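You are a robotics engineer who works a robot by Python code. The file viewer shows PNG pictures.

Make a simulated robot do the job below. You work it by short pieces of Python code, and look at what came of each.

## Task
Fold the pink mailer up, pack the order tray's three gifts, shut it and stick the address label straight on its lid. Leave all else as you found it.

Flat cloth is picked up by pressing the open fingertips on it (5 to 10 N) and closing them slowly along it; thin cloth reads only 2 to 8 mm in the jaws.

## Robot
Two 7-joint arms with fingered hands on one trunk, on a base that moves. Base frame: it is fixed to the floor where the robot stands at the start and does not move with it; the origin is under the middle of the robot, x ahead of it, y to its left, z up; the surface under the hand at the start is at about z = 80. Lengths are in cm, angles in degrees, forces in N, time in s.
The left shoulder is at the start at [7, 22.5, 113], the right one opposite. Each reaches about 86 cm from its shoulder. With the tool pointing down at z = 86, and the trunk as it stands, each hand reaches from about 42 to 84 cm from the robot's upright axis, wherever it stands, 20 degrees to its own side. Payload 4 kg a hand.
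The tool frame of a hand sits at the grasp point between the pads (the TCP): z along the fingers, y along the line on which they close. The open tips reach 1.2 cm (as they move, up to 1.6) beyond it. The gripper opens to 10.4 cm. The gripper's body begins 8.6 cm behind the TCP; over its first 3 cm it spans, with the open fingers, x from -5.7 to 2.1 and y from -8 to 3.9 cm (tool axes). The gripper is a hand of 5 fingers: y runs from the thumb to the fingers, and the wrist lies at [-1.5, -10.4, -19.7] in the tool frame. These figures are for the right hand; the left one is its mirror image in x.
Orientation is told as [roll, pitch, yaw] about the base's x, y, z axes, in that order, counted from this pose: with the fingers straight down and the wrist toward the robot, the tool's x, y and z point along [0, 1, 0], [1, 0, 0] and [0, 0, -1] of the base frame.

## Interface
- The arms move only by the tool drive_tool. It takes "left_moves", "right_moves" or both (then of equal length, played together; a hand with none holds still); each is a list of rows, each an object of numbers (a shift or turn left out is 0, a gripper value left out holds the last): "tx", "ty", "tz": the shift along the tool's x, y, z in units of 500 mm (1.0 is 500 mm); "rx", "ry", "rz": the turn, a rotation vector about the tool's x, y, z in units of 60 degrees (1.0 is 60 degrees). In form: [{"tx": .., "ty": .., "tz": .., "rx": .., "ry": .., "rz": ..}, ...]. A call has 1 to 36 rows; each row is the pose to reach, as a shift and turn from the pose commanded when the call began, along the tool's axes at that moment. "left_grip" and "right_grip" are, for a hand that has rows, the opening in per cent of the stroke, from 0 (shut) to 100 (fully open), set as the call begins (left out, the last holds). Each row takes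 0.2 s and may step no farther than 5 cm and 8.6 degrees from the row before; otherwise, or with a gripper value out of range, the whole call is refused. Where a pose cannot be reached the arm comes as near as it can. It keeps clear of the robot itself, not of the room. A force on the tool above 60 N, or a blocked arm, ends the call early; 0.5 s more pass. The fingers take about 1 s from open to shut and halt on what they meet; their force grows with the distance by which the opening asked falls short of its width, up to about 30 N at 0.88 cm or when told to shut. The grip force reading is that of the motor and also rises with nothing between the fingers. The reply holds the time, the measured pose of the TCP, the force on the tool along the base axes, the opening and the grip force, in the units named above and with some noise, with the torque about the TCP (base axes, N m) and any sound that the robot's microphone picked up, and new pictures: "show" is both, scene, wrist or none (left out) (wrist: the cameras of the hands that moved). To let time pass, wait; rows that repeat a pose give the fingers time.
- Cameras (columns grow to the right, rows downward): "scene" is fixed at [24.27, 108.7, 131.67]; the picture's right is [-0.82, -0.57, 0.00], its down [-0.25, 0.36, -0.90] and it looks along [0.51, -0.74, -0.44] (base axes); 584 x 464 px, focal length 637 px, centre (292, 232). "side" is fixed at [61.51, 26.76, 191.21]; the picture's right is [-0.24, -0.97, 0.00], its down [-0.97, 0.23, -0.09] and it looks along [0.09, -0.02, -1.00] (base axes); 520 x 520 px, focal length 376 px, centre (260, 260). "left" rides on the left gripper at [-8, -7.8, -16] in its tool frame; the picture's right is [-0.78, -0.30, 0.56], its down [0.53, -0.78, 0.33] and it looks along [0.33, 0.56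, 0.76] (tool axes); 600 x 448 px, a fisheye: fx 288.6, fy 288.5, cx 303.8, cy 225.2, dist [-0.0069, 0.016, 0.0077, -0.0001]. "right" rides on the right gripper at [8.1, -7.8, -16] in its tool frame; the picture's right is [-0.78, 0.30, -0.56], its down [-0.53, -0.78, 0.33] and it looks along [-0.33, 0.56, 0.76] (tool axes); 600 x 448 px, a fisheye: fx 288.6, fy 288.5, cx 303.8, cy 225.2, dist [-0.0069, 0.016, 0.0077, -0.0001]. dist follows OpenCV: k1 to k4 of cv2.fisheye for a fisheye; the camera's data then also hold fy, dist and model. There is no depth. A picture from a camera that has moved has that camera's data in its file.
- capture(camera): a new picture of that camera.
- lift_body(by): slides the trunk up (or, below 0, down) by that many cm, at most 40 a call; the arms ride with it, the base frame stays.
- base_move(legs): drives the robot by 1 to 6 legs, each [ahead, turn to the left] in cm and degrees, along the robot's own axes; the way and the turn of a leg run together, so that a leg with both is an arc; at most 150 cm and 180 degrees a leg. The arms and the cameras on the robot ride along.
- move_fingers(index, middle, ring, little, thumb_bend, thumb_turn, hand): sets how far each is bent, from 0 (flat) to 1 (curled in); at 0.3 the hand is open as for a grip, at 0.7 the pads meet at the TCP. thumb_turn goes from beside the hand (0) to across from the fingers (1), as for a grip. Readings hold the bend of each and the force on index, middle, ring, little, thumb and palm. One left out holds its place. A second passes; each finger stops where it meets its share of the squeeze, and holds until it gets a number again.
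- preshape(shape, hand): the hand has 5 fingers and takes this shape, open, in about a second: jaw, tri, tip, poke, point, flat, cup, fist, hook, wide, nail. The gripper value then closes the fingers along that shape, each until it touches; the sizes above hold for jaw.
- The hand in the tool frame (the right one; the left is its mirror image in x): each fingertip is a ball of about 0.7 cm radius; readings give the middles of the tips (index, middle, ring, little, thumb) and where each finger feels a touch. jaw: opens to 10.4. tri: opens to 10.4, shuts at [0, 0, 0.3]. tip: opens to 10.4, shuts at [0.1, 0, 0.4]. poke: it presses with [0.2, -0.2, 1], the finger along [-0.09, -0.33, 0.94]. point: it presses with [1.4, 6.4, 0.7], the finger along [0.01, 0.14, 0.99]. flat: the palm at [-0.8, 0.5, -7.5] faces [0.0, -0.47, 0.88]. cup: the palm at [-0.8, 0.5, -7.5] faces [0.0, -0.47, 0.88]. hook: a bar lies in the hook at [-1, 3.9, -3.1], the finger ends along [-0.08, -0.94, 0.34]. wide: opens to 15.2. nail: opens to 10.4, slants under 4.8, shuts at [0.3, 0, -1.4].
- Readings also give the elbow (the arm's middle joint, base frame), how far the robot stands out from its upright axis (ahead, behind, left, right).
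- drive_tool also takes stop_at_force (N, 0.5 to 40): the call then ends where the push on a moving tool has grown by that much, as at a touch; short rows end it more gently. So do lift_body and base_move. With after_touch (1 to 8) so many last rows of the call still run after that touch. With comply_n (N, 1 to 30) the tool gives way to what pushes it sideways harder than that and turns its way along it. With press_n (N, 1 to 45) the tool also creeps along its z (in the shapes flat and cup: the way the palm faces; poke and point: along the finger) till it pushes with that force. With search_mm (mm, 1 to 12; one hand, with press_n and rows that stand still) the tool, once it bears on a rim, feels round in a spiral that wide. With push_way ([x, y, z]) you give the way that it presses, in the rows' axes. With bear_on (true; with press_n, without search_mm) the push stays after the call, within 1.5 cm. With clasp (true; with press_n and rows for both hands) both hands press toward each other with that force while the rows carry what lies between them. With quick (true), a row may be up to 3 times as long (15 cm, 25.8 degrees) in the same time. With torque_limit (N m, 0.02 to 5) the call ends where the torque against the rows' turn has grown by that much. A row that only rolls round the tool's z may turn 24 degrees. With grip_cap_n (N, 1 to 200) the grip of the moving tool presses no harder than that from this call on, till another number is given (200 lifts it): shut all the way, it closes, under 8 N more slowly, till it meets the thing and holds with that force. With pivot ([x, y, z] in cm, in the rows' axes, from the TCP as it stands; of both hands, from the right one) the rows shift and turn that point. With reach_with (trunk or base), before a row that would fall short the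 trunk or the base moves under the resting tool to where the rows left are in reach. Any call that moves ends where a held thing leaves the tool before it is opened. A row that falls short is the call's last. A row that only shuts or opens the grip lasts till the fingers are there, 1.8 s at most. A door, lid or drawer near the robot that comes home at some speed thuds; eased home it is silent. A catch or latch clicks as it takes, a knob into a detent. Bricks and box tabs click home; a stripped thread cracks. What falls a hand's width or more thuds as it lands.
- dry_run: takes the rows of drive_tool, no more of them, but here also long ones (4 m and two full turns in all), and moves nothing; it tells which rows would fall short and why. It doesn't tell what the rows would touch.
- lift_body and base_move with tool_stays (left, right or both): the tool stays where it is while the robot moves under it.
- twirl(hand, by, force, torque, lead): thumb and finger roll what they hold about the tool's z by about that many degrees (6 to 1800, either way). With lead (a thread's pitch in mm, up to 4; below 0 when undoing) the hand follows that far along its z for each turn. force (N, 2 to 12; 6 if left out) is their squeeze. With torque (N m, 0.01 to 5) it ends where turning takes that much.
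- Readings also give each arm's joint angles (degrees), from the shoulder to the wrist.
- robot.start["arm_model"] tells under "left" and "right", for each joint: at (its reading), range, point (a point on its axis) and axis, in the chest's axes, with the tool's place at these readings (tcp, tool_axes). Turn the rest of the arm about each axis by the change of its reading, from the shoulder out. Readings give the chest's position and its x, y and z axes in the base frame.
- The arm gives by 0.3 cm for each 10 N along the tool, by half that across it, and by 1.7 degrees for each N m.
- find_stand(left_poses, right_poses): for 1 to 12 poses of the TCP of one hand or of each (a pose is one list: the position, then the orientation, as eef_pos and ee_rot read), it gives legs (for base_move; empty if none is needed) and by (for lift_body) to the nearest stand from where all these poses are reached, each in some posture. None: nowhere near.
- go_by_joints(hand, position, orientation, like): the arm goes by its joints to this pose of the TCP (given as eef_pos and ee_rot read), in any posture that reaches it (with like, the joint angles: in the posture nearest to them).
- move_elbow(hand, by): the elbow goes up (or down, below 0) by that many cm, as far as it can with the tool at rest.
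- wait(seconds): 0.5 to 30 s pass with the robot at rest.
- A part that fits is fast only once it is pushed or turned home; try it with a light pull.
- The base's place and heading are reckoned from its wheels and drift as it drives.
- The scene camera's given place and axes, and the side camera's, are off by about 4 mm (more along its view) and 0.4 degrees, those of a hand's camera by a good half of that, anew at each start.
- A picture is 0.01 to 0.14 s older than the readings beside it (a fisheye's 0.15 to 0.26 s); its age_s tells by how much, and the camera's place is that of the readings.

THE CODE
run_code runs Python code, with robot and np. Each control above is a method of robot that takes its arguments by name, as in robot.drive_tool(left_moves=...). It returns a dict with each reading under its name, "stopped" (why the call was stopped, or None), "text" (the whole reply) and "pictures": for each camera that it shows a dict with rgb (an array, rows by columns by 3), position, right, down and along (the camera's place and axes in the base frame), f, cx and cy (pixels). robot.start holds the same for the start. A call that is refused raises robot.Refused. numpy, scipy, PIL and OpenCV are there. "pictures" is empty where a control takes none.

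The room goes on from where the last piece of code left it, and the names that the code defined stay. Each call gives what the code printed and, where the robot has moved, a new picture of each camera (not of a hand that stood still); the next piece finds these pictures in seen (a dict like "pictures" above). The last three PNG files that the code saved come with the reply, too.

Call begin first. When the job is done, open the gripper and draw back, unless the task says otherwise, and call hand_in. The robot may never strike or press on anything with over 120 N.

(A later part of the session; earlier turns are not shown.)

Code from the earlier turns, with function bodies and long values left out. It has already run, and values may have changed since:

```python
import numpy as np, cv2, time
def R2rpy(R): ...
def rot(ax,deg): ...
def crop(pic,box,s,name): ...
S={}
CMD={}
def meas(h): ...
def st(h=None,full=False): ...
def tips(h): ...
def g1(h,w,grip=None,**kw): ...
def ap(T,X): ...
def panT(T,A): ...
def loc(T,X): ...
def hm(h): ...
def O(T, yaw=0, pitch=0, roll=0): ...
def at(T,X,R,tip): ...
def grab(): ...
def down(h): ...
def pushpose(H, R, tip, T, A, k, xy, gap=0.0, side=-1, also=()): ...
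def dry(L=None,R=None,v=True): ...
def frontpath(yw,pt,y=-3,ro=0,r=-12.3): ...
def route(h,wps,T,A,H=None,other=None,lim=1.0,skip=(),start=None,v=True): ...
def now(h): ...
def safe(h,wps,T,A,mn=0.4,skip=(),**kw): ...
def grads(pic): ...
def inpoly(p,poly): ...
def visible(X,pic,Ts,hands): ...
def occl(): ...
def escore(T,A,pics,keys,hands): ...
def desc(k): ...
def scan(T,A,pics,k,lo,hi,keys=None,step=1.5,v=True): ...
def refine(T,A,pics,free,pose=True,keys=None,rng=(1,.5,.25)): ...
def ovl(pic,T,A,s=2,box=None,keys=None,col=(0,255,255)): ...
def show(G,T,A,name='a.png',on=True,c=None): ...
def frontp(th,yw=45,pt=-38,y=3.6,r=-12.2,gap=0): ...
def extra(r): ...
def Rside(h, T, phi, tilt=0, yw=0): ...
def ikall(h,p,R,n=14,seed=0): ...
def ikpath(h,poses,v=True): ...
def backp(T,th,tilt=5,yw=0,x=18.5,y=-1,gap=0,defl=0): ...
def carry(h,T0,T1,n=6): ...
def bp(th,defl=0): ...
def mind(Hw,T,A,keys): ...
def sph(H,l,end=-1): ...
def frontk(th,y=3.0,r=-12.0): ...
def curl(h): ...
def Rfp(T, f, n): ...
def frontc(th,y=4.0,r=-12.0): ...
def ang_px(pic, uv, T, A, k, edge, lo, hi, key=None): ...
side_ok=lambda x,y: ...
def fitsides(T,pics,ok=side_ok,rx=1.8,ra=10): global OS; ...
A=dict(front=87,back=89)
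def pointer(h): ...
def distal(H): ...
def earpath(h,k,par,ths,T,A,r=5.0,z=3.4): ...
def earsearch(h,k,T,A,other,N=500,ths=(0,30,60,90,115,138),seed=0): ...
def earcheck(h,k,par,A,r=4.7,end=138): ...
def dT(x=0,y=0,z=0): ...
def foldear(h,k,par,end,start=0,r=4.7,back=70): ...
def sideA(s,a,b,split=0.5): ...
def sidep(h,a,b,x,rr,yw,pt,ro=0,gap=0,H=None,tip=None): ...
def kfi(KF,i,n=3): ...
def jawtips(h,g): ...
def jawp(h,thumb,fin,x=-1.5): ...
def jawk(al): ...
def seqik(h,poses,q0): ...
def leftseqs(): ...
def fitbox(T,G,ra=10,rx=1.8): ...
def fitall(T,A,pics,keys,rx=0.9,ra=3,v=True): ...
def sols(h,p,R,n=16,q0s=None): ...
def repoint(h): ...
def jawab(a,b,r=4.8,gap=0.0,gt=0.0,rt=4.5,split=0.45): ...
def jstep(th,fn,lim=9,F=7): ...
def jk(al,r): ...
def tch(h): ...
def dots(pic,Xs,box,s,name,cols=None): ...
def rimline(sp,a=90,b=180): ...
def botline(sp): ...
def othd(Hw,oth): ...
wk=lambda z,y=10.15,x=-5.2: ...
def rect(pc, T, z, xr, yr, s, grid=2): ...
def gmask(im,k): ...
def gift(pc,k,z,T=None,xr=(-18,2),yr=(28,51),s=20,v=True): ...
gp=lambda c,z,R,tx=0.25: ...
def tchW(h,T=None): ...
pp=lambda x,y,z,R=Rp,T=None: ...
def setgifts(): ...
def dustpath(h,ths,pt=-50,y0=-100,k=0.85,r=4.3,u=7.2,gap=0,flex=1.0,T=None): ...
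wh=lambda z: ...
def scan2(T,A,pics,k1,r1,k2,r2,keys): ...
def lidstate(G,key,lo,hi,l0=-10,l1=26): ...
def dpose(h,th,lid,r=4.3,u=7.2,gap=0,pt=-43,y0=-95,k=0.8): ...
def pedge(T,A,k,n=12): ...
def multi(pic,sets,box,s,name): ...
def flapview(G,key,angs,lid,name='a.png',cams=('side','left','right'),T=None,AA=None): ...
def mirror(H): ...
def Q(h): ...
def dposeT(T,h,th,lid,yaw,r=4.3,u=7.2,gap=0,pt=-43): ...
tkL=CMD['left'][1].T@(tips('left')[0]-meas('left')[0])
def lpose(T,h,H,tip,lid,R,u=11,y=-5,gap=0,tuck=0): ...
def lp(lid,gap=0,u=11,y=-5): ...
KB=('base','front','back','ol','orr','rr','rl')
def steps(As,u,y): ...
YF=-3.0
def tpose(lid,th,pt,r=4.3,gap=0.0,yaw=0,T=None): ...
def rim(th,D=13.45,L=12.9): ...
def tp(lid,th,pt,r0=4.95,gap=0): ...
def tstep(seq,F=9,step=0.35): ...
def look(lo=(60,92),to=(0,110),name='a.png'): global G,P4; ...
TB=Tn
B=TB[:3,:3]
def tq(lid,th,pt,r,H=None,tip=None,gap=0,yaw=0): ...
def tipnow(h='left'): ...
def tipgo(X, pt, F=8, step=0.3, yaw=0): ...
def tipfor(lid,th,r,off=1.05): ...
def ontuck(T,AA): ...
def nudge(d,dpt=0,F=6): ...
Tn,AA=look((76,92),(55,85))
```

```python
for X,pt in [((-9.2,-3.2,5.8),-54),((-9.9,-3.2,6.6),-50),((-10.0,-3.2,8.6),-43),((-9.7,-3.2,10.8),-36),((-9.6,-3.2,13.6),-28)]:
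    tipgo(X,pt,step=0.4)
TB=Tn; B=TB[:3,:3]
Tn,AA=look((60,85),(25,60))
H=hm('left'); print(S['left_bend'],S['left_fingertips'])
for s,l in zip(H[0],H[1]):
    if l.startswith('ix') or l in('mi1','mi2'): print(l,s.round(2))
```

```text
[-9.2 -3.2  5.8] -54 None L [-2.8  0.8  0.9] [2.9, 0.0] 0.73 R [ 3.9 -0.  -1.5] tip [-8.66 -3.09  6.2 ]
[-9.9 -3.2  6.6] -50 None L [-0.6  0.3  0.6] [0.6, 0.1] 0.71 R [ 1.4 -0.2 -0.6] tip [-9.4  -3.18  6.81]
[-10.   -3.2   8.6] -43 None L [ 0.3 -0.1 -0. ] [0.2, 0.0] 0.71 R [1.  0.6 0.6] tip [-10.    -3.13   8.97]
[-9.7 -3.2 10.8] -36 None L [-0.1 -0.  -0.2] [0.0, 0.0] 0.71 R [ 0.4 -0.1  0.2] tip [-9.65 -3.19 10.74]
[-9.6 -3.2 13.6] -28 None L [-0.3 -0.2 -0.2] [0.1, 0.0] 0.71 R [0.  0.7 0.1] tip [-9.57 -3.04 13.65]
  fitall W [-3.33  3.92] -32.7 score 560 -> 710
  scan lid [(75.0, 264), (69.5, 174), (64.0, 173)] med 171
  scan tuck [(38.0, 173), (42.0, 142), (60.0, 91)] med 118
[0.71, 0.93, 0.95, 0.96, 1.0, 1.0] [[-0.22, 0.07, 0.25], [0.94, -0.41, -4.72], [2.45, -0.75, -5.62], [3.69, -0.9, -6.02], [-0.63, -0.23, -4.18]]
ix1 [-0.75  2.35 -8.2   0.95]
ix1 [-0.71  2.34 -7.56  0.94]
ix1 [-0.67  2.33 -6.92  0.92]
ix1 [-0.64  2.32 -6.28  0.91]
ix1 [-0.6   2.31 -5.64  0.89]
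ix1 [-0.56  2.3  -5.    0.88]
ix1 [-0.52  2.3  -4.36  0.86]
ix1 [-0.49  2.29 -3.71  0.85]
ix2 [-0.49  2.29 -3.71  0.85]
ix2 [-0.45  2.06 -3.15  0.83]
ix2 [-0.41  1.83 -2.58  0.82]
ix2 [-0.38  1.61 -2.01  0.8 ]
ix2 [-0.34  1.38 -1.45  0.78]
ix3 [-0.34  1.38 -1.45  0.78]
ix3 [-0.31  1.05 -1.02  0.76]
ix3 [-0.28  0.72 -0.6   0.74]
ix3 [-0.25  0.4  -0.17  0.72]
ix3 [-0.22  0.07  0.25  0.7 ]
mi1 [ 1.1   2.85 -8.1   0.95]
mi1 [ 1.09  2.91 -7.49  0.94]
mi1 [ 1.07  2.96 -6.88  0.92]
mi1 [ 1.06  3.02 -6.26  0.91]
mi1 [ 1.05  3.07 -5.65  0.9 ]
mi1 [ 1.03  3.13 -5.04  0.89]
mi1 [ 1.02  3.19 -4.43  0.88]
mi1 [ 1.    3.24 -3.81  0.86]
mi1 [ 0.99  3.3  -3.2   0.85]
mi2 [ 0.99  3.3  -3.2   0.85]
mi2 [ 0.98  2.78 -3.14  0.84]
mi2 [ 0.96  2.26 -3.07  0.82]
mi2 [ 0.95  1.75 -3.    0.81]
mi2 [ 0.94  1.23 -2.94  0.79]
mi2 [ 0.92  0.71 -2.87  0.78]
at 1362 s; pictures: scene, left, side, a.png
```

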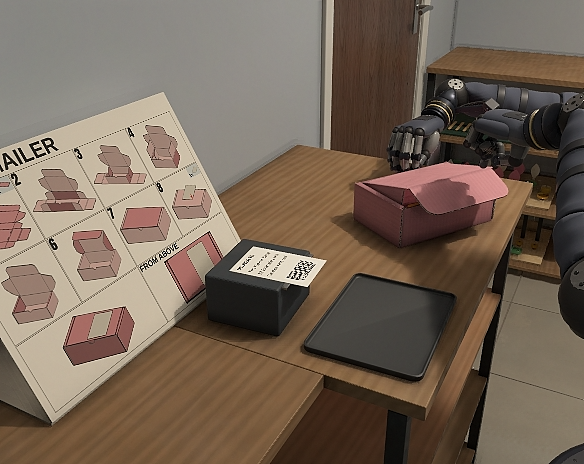

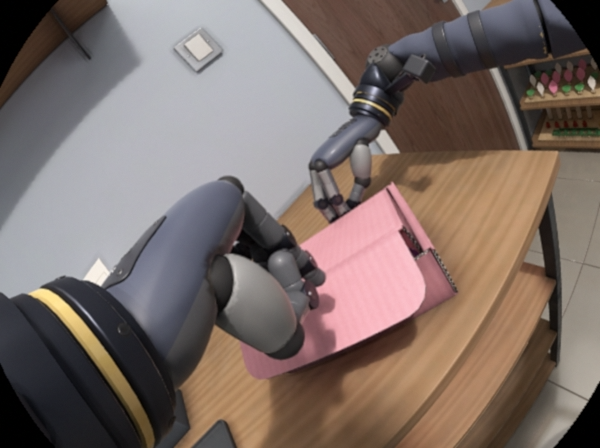

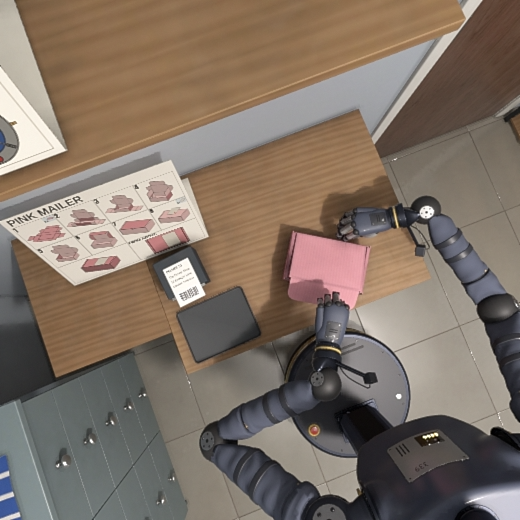

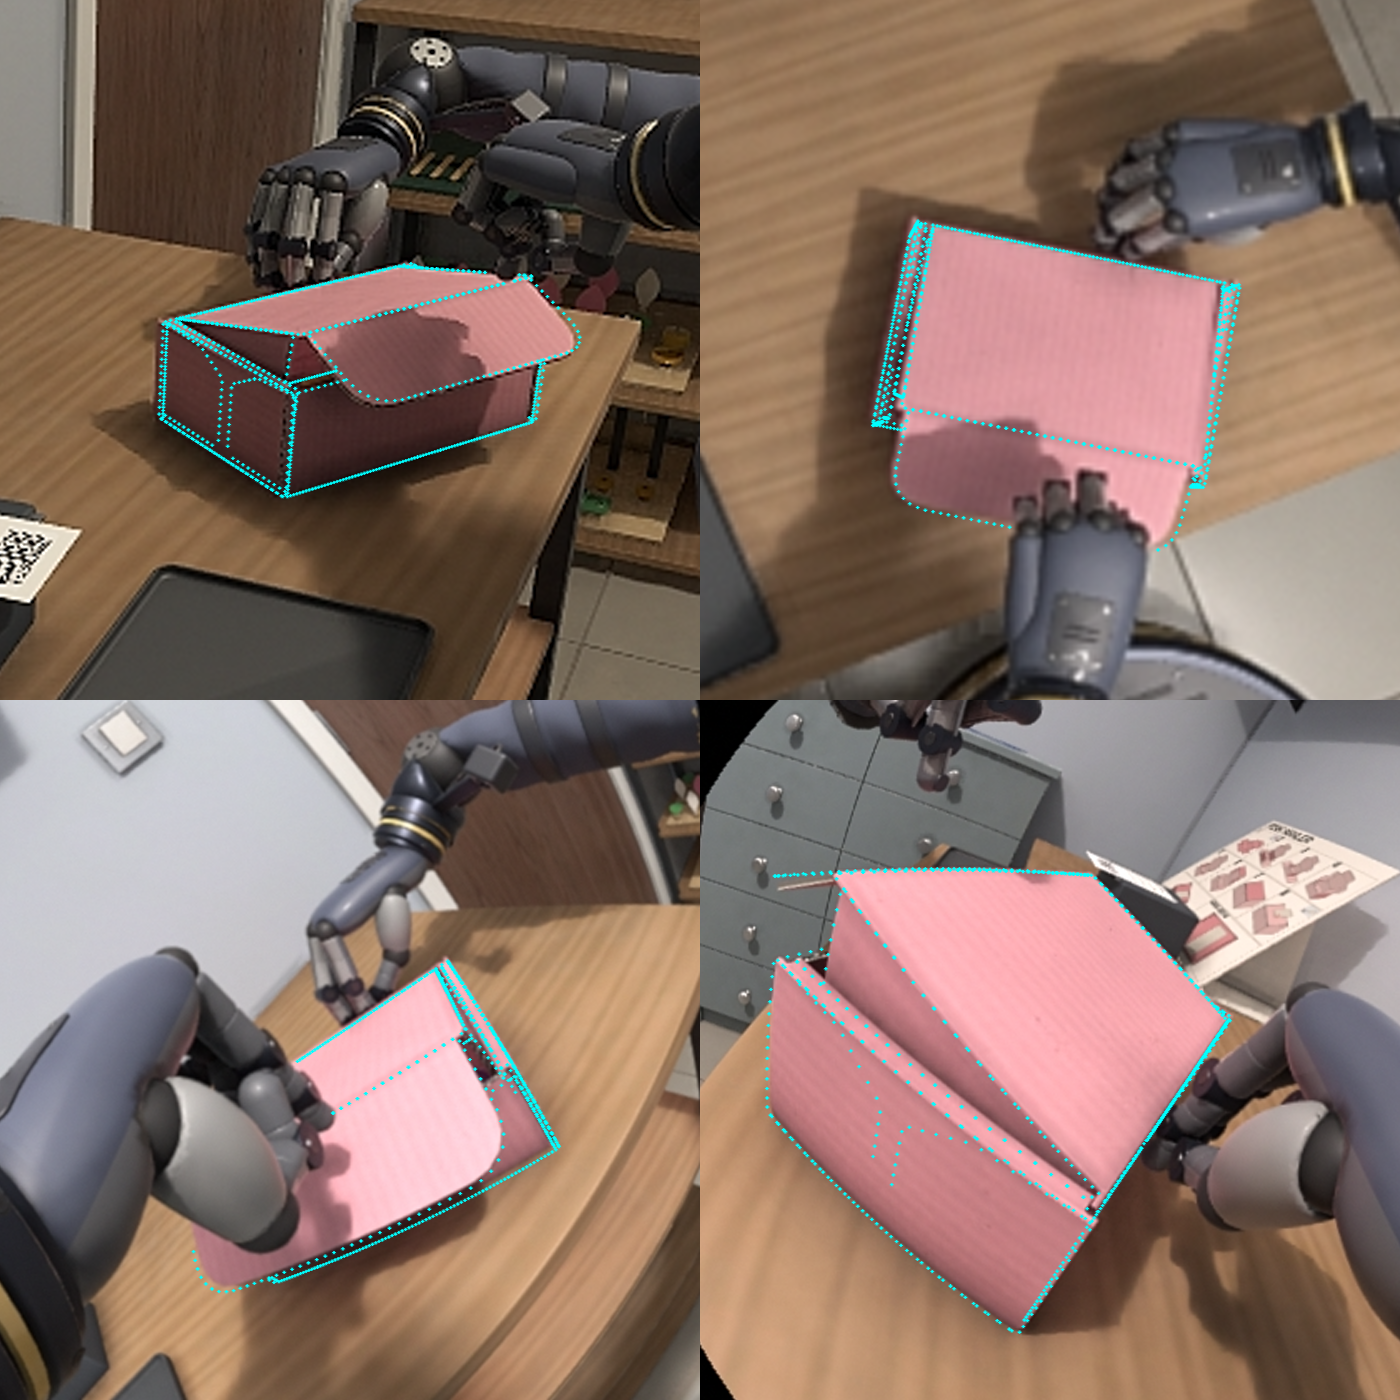

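```python
TB=Tn; setgifts(); B=TB[:3,:3]; A['lid']=75; A['tuck']=40
def edge(lid,th,T=None): return loc(TB,ap(panT(TB if T is None else T,{**A,'lid':lid,'tuck':th})['tuck'],[33.3,YF,0.05]))
e=edge(75,40); print(e.round(2))
g1('right',(CMD['right'][0]+[0,0,0.7],None),step=0.4)
Rw=O(TB,0,-45,0)
wl=[at(TB,(-13.5,-3.2,13),O(TB,0,-38,0),tkL),at(TB,(-14.2,-3.2,9),Rw,tkL),at(TB,(e[0]-1.4,-3.2,e[2]-1.25),Rw,tkL)]
safe('left',wl,TB,A,step=1.0,ang=4)
G=grab(); P4=[G[c] for c in ('scene','side','left','right')]
Tl=fitall(TB,A,[G['left']],KB+('tuck',),0.8,2)
print(loc(Tl,tips('left'))[0].round(2))
show(G,Tl,A,'a.png')
```

```text
[-11.75  -3.     7.75]
R p [71.4   0.42 85.96] rpy [ 10.2 -29.9  78.2] F [ 0.6 -1.3 -0.5] w 0.0 ff [0.1, 0.0, 0.0, 0.0, 0.0, 0.1] j [ 42  25 -32  68 100 -68 -62]
  route l {'tuck': (0.73, 'ix3', 2)}
L p [52.03  9.82 86.59] rpy [  0.1 -44.5 -25.3] F [-0.6  0.2  0.5] w 0.0 ff [0.0, 0.0, 0.0, 0.0, 0.0, 0.1] j [  6  44 -55 131 -39 -35  68]
  fitall W [-2.8   4.08] -30.75 score 127 -> 159
[-13.46  -3.16   6.46]
at 1366 s; pictures: scene, right, left, side, a.png
```

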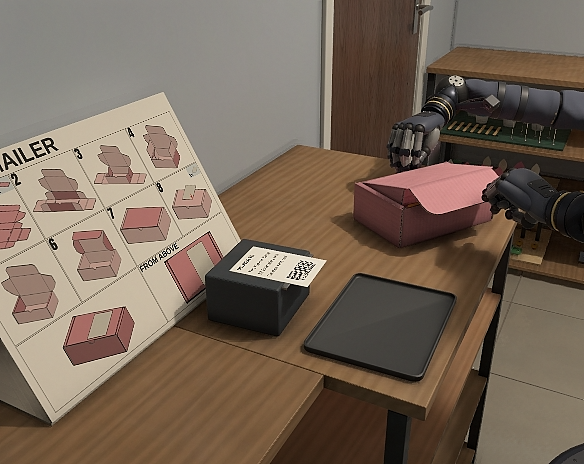

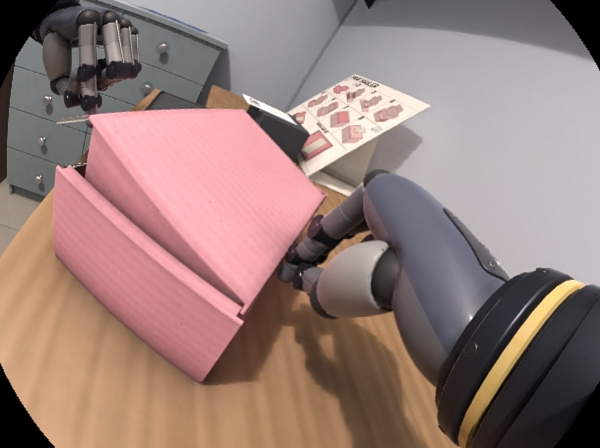

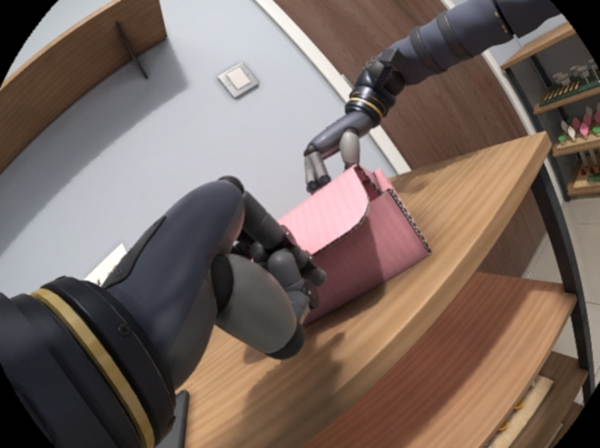

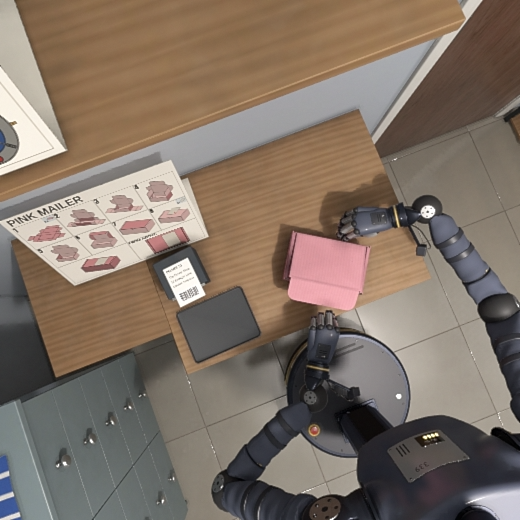

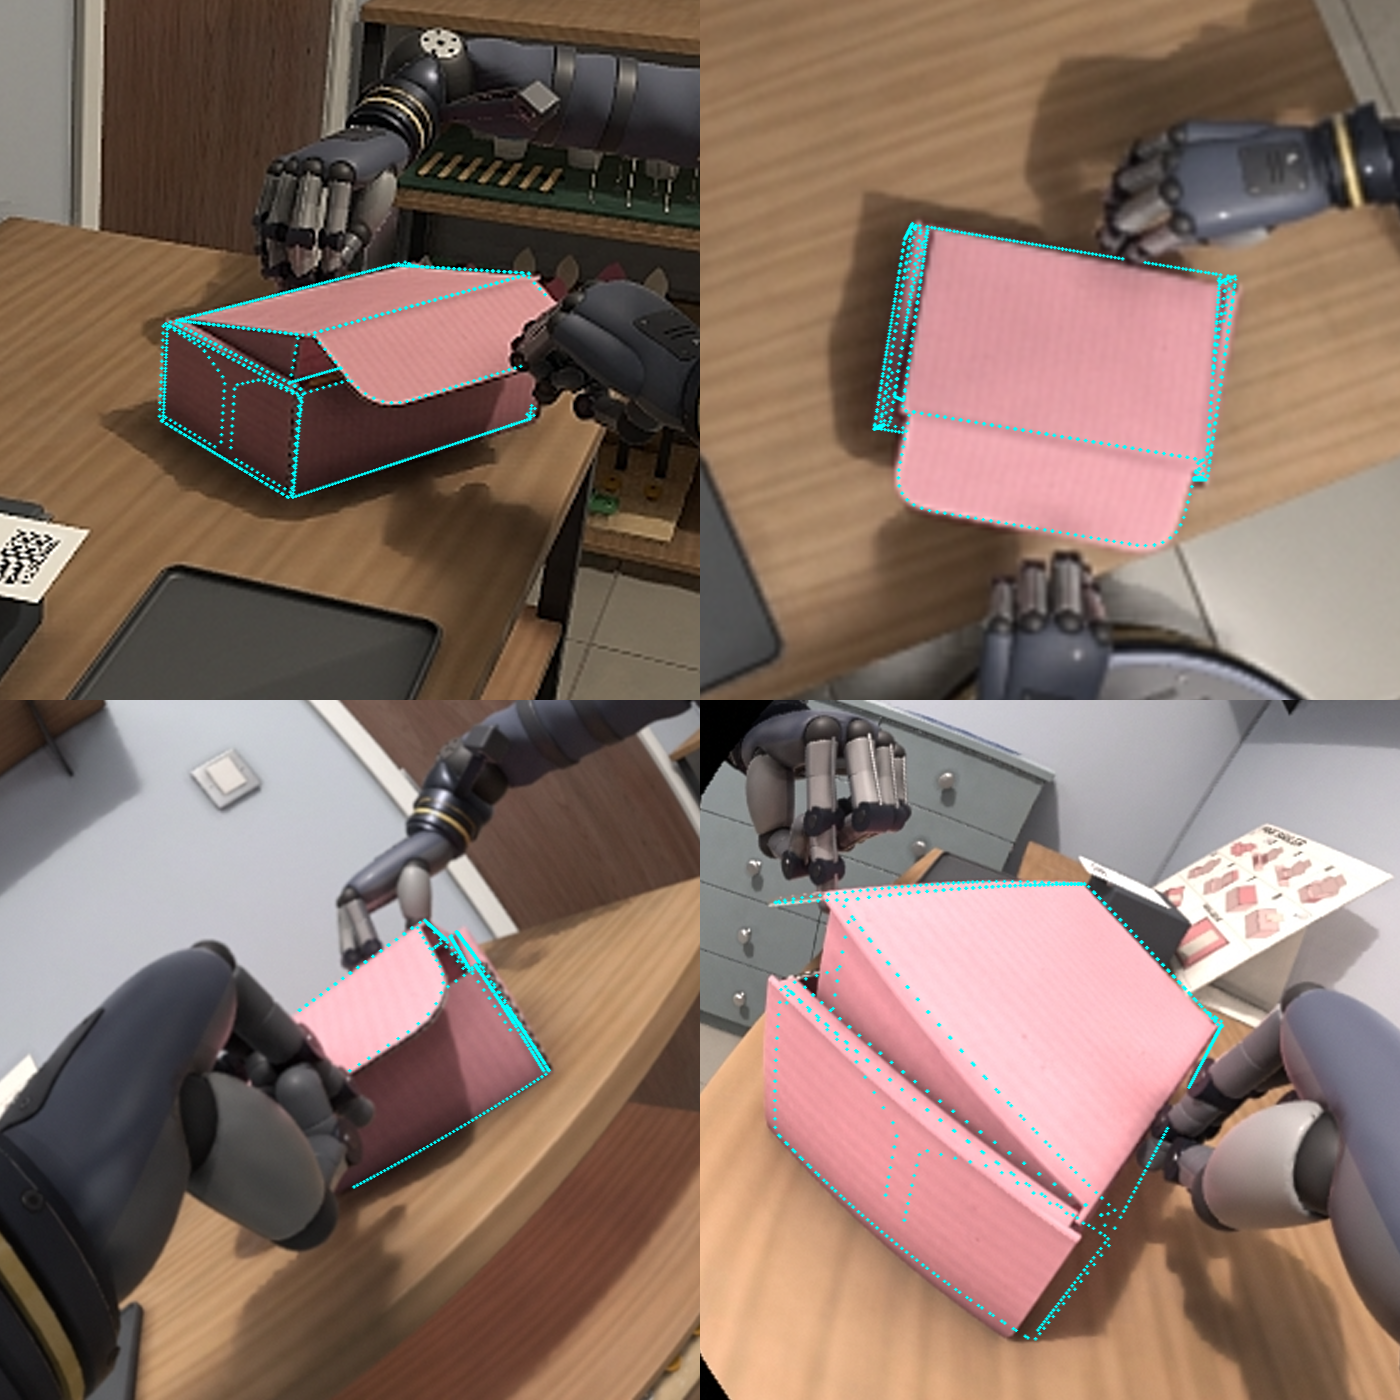

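```python
for i in range(6):
    r=nudge((0.6,0.0),F=5)
    if r['stopped']: break
Tn,AA=look((58,82),(50,90)); print(edge(AA['lid'],AA['tuck'],Tn).round(2))
```

```text
[0.6 0. ] None L [0.2 0.1 0.3] [0.0, 0.0] 0.71 R [-0.3 -0.6  0.1] tip [-12.51  -3.12   6.54]
[0.6 0. ] None L [ 0.1 -0.  -0.5] [0.0, 0.0] 0.71 R [-1.2 -0.1  0.5] tip [-12.01  -3.31   6.61]
[0.6 0. ] None L [-1.2  0.  -0.4] [0.1, 0.1] 0.71 R [0.3 0.  0.3] tip [-11.42  -3.35   6.27]
[0.6 0. ] None L [-3.   0.2 -0.1] [2.8, 0.1] 0.71 R [2.4 0.1 0.3] tip [-10.77  -3.25   6.53]
[0.6 0. ] None L [-3.3  0.2  0.3] [0.8, 0.1] 0.71 R [ 0.8  0.4 -0.6] tip [-10.32  -3.35   6.44]
[0.6 0. ] None L [-4.1 -0.1 -0.3] [3.5, 0.4] 0.71 R [ 3.9  0.8 -0.4] tip [-9.46 -3.33  6.51]
  fitall W [-3.2   4.12] -32.7 score 568 -> 573
  scan lid [(63.5, 251), (82.0, 119), (73.5, 118)] med 119
  scan tuck [(60.0, 149), (81.0, 113), (83.0, 112)] med 124
[-10.36  -2.76   9.31]
at 1374 s; pictures: scene, left, side, a.png
```

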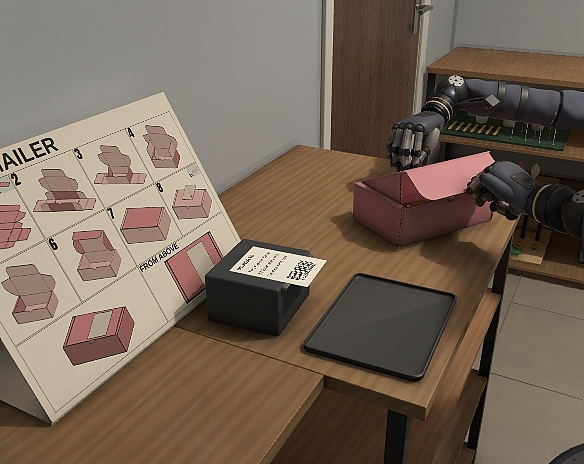

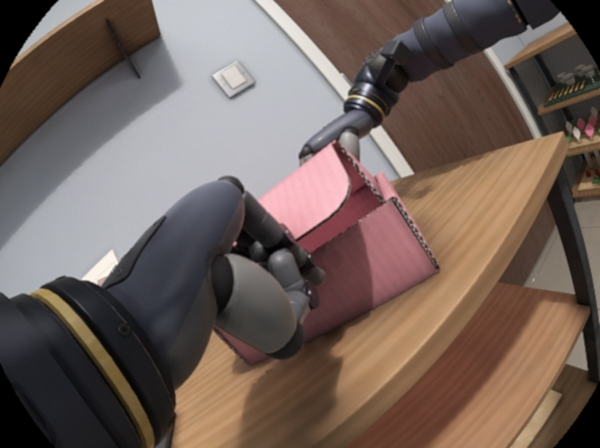

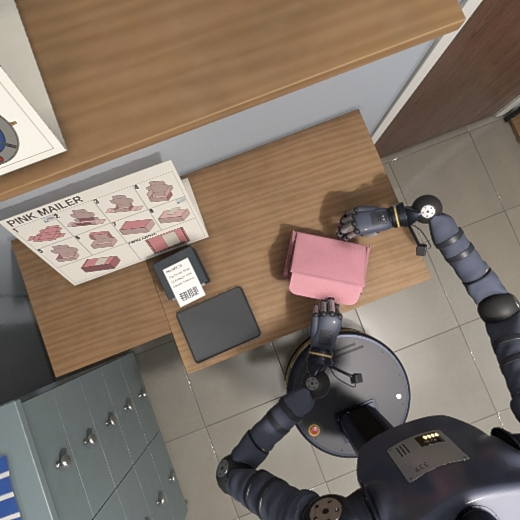

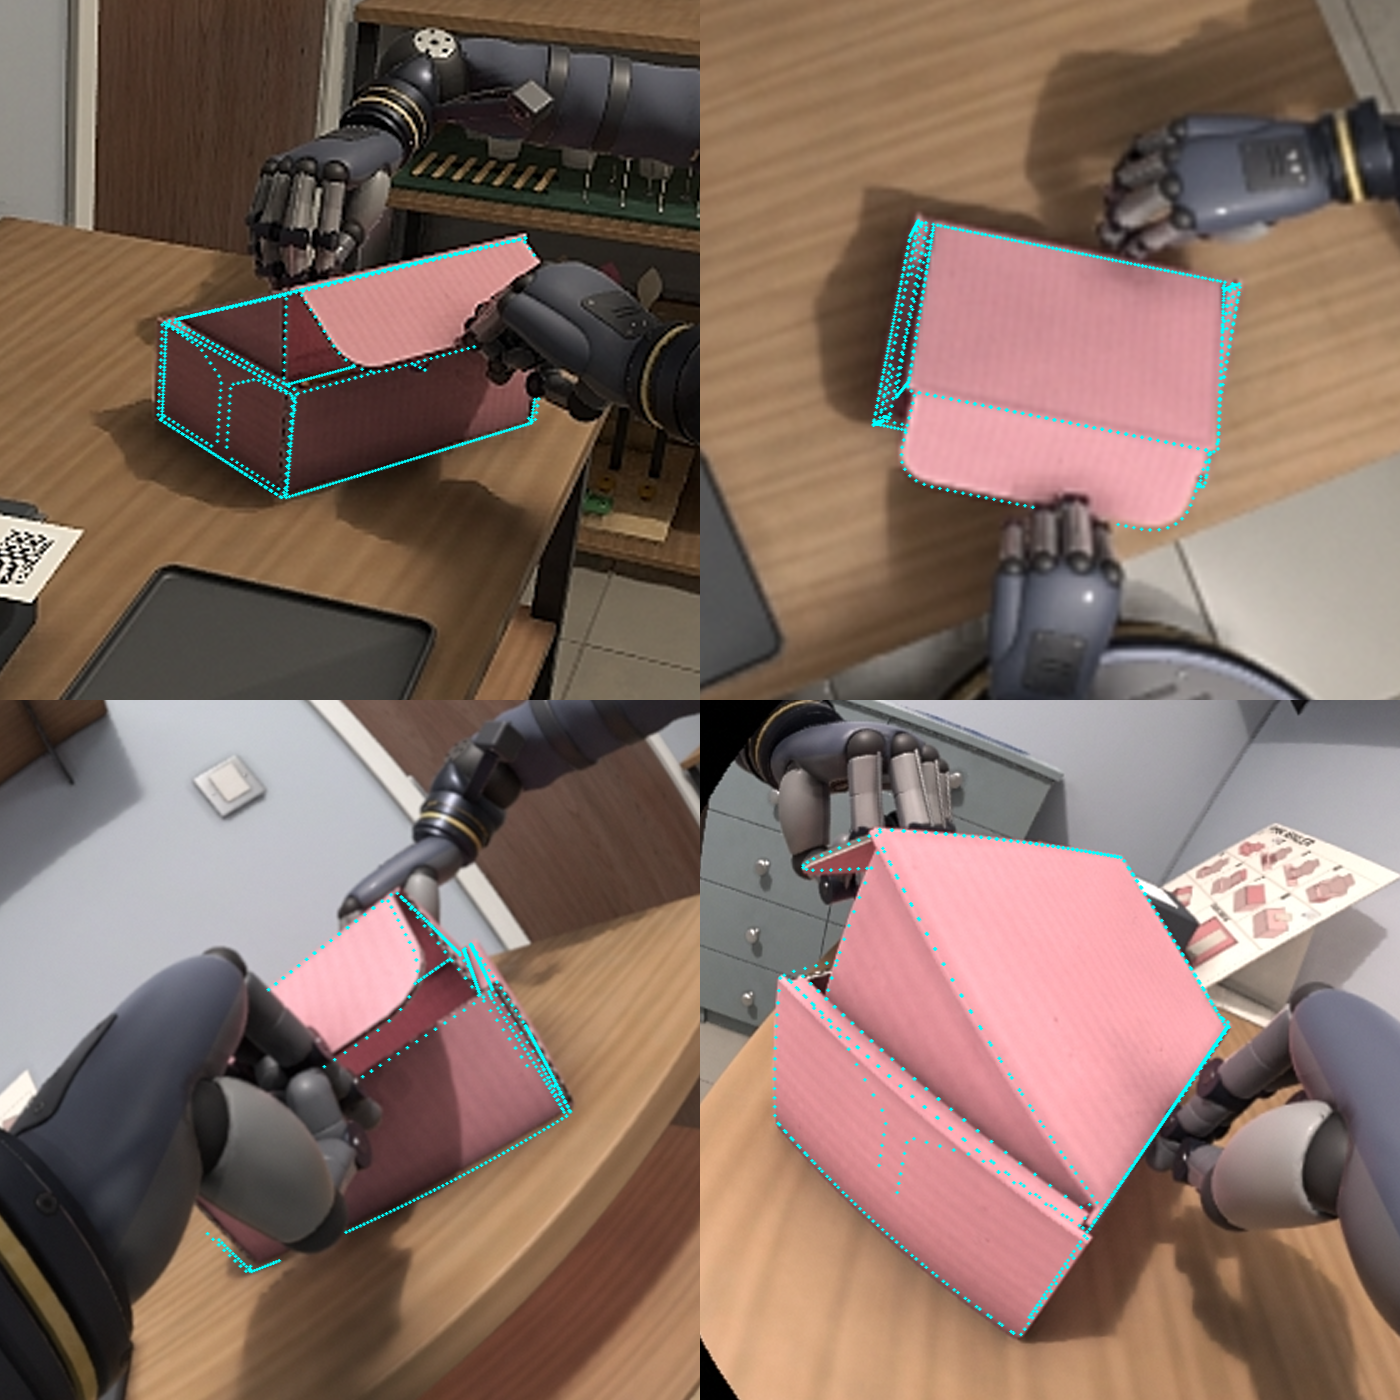

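```python
crop(G['scene'],(430,140,560,240),9,'a.png')
Hs=now('left')
X=Hs[0][[i for i,l in enumerate(Hs[1]) if l.startswith('ix')],:3]
multi(G['left'],[(X,'lime'),(pedge(Tn,AA,'tuck'),'cyan')],(220,130,420,320),6,'b.png')
print(loc(TB,X).round(1)[::2])
```

```text
[[-13.9  -3.8  14.1]
 [-13.   -3.8  13.2]
 [-12.1  -3.7  12.3]
 [-11.3  -3.6  11.3]
 [-10.8  -3.6  10.9]
 [-10.3  -3.5   9.7]
 [ -9.8  -3.4   8.6]
 [ -9.7  -3.4   8.1]
 [ -9.5  -3.4   7. ]]
at 1374 s; pictures: a.png, b.png
```

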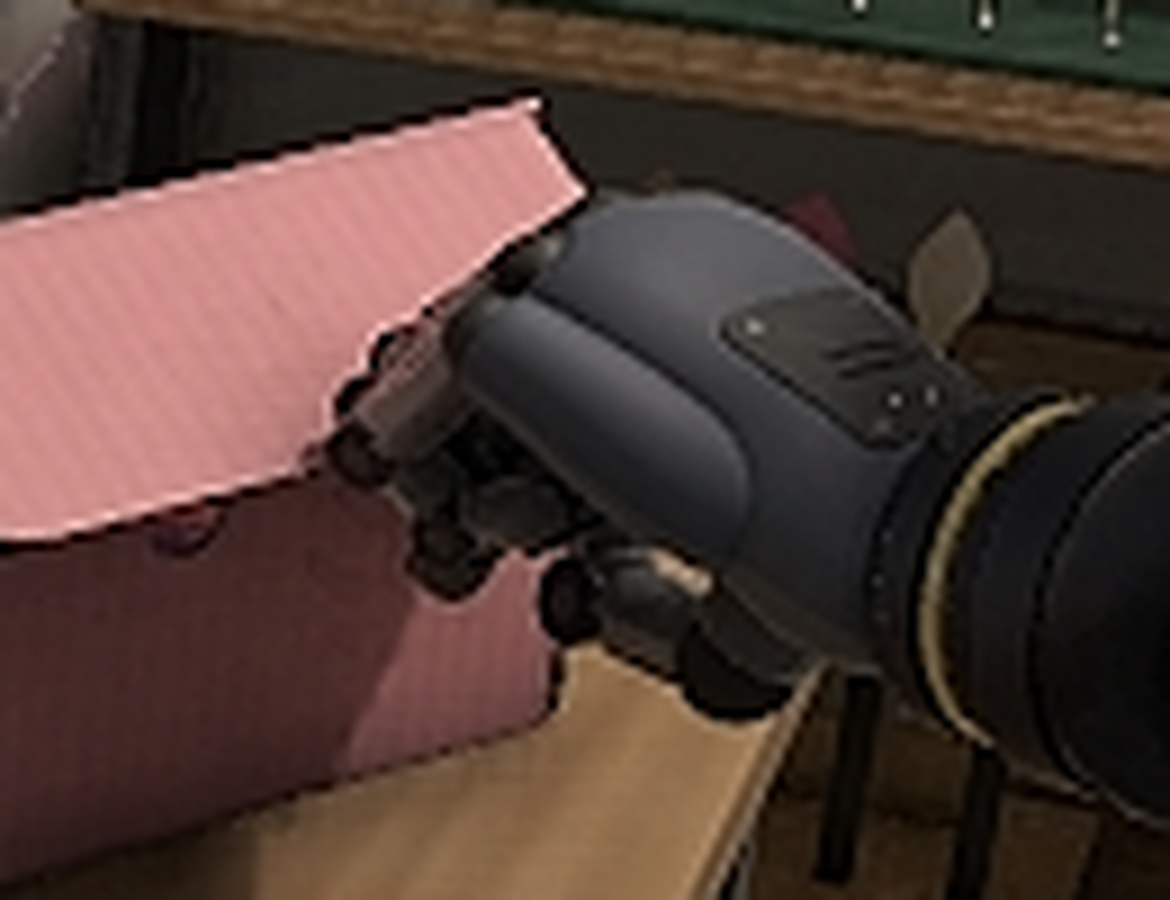

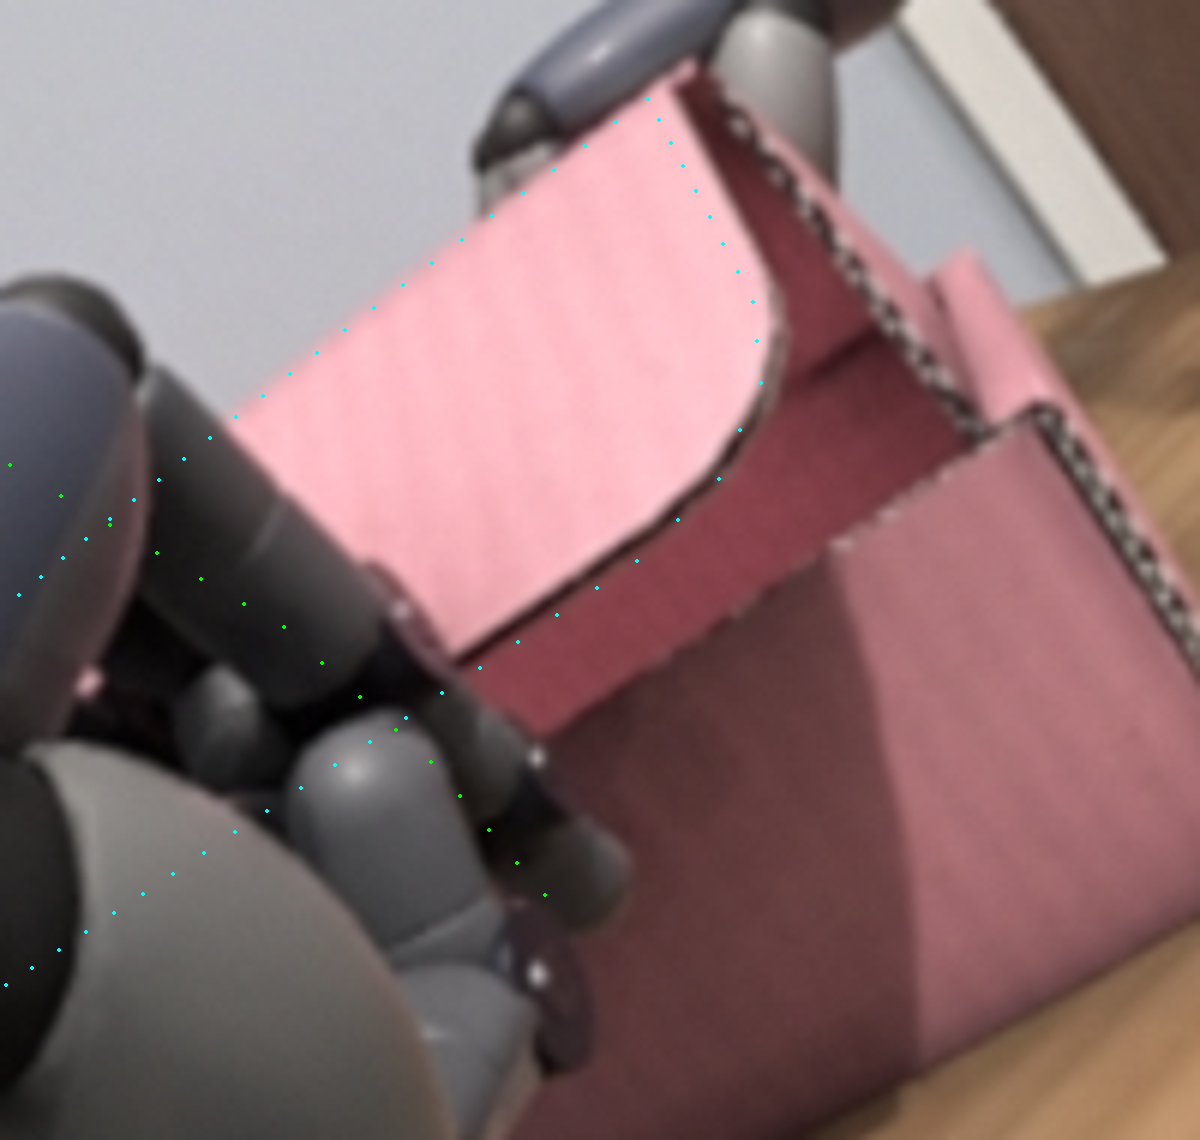

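```python
EC=CMD['left'][1].T@(ap(TB,[-10.0,-3.2,9.3])-CMD['left'][0])   # contact point in the tool frame
def nud2(d,dpt=0,F=5):
    p,R=CMD['left']; Rn=rot(B[:,1],dpt)@R if dpt else R
    r=g1('left',(p+R@EC+B@np.array([d[0],0,d[1]])-Rn@EC,Rn),step=0.3,ang=2,hold=1,stop_at_force=F,quiet=True)
    print(np.round(d,2),round(R2rpy(B.T@Rn)[1]),r['stopped'],'L',(B.T@np.array(r['left_force'])).round(1),r['left_finger forces'][:3],r['left_bend'][0],'R',(B.T@np.array(r['right_force'])).round(1),'tip',tipnow().round(2))
    return r
print(R2rpy(B.T@rot(B[:,1],5)@CMD['left'][1]))
for d,dp in [((0.0,-0.1),6),((0.1,-0.2),6),((0.4,-0.3),4),((0.5,-0.3),3),((0.5,-0.2),0)]:
    r=nud2(d,dp)
    if r['stopped']: break
Tn,AA=look((55,80),(60,95)); print(edge(AA['lid'],AA['tuck'],Tn).round(2))
```

```text
[  0.12 -39.74  -0.27]
[ 0.  -0.1] -39 None L [-2.5  0.2  0.1] [1.1, 1.8, 0.0] 0.71 R [ 3.6 -0.5  0.1] tip [-9.88 -3.33  6.25]
[ 0.1 -0.2] -33 None L [-2.9  0.1  0.3] [1.4, 2.3, 0.0] 0.71 R [ 3.2 -0.8  0. ] tip [-10.1   -3.4    6.09]
[ 0.4 -0.3] -29 None L [-3.5 -0.1  0.2] [3.7, 1.0, 0.0] 0.71 R [ 3.4  1.  -0.2] tip [-9.96 -3.4   5.93]
[ 0.5 -0.3] -26 None L [-4.4 -0.7  0.2] [1.3, 3.5, 0.0] 0.71 R [ 5.2  0.5 -0.7] tip [-9.63 -3.25  5.58]
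[ 0.5 -0.2] -26 None L [-5.3 -0.8 -0.4] [1.5, 2.9, 0.0] 0.71 R [5.1 0.4 0.8] tip [-9.02 -3.33  5.41]
  fitall W [-2.89  4.28] -33.15 score 538 -> 567
  scan lid [(66.5, 200), (63.5, 163), (80.0, 108)] med 110
  scan tuck [(79.0, 105), (94.0, 85)] med 89
[-8.73 -2.39  6.89]
at 1380 s; pictures: scene, left, side, a.png
```

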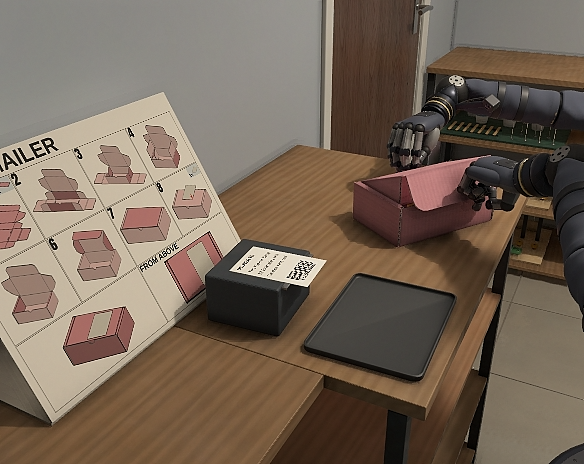

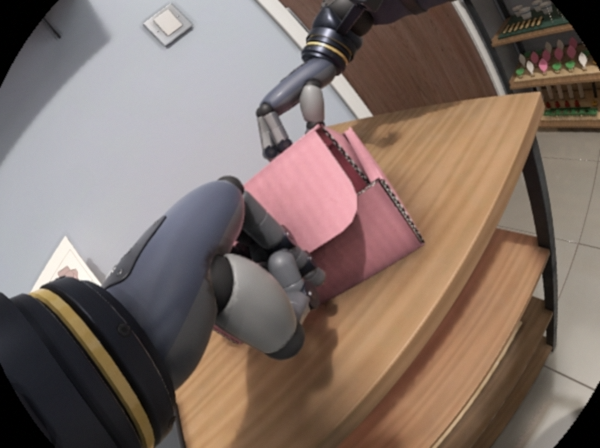

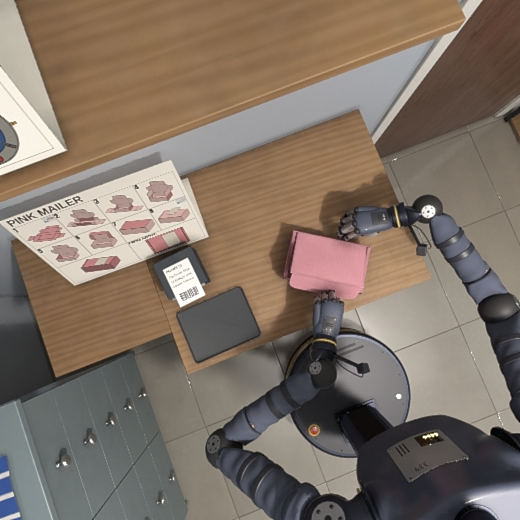

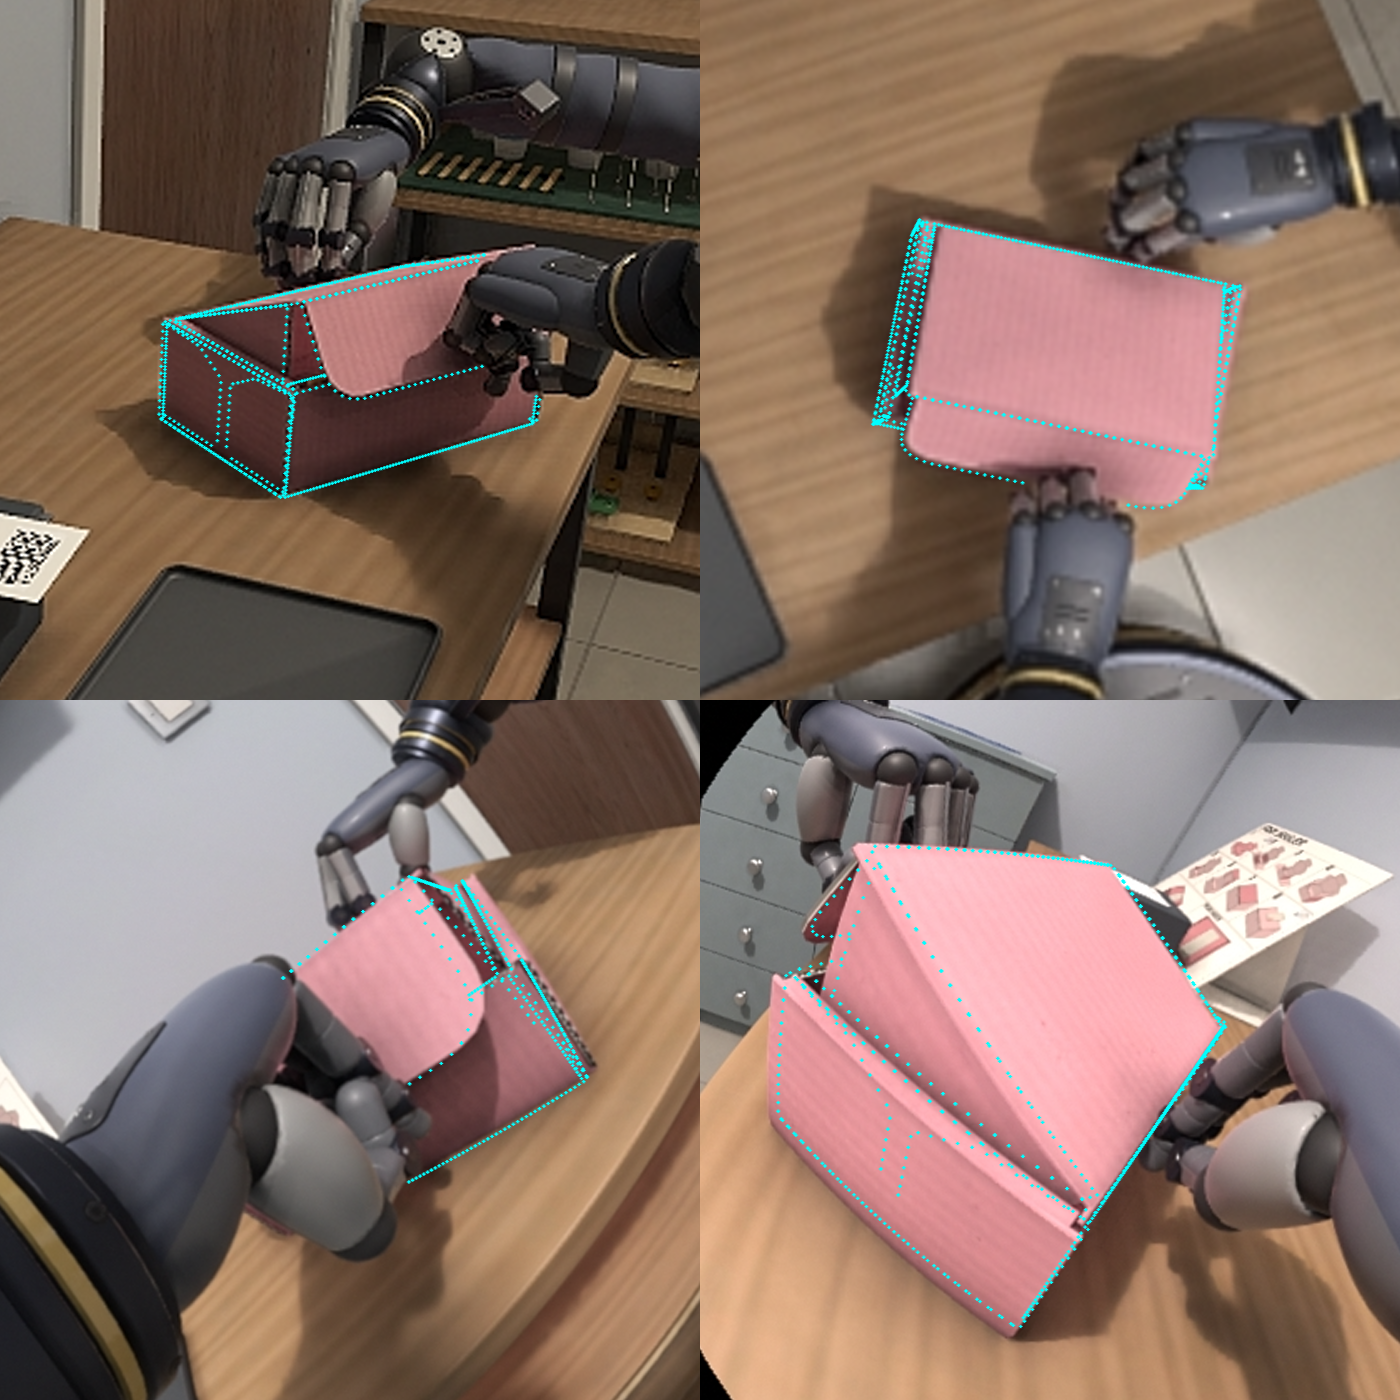

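```python
for d,dp in [((0.45,0.1),0),((0.45,0.15),0),((0.4,0.15),0)]:
    r=nud2(d,dp,F=4)
    if r['stopped']: break
Tn,AA=look((52,76),(78,105)); print(edge(AA['lid'],AA['tuck'],Tn).round(2))
crop(G['right'],(30,40,150,200),7,'b.png')
```

```text
[0.45 0.1 ] -26 None L [-4.5  0.5  0.8] [0.0, 4.0, 0.0] 0.71 R [ 3.6  0.3 -0.4] tip [-8.78 -3.3   5.53]
[0.45 0.15] -26 None L [-4.5  1.4  0. ] [0.0, 5.0, 0.0] 0.71 R [ 4.9 -1.  -0.3] tip [-8.23 -3.29  5.69]
[0.4  0.15] -26 None L [-5.   0.4  1.6] [0.1, 5.1, 0.0] 0.71 R [ 5.2 -0.1 -0.4] tip [-7.77 -3.33  5.83]
  fitall W [-3.18  3.61] -33.83 score 521 -> 607
  scan lid [(63.0, 208), (76.0, 109), (75.0, 109)] med 109
  scan tuck [(101.0, 134), (80.0, 104), (78.0, 103)] med 110
[-6.39 -3.05  6.69]
at 1383 s; pictures: scene, left, side, a.png, b.png
```

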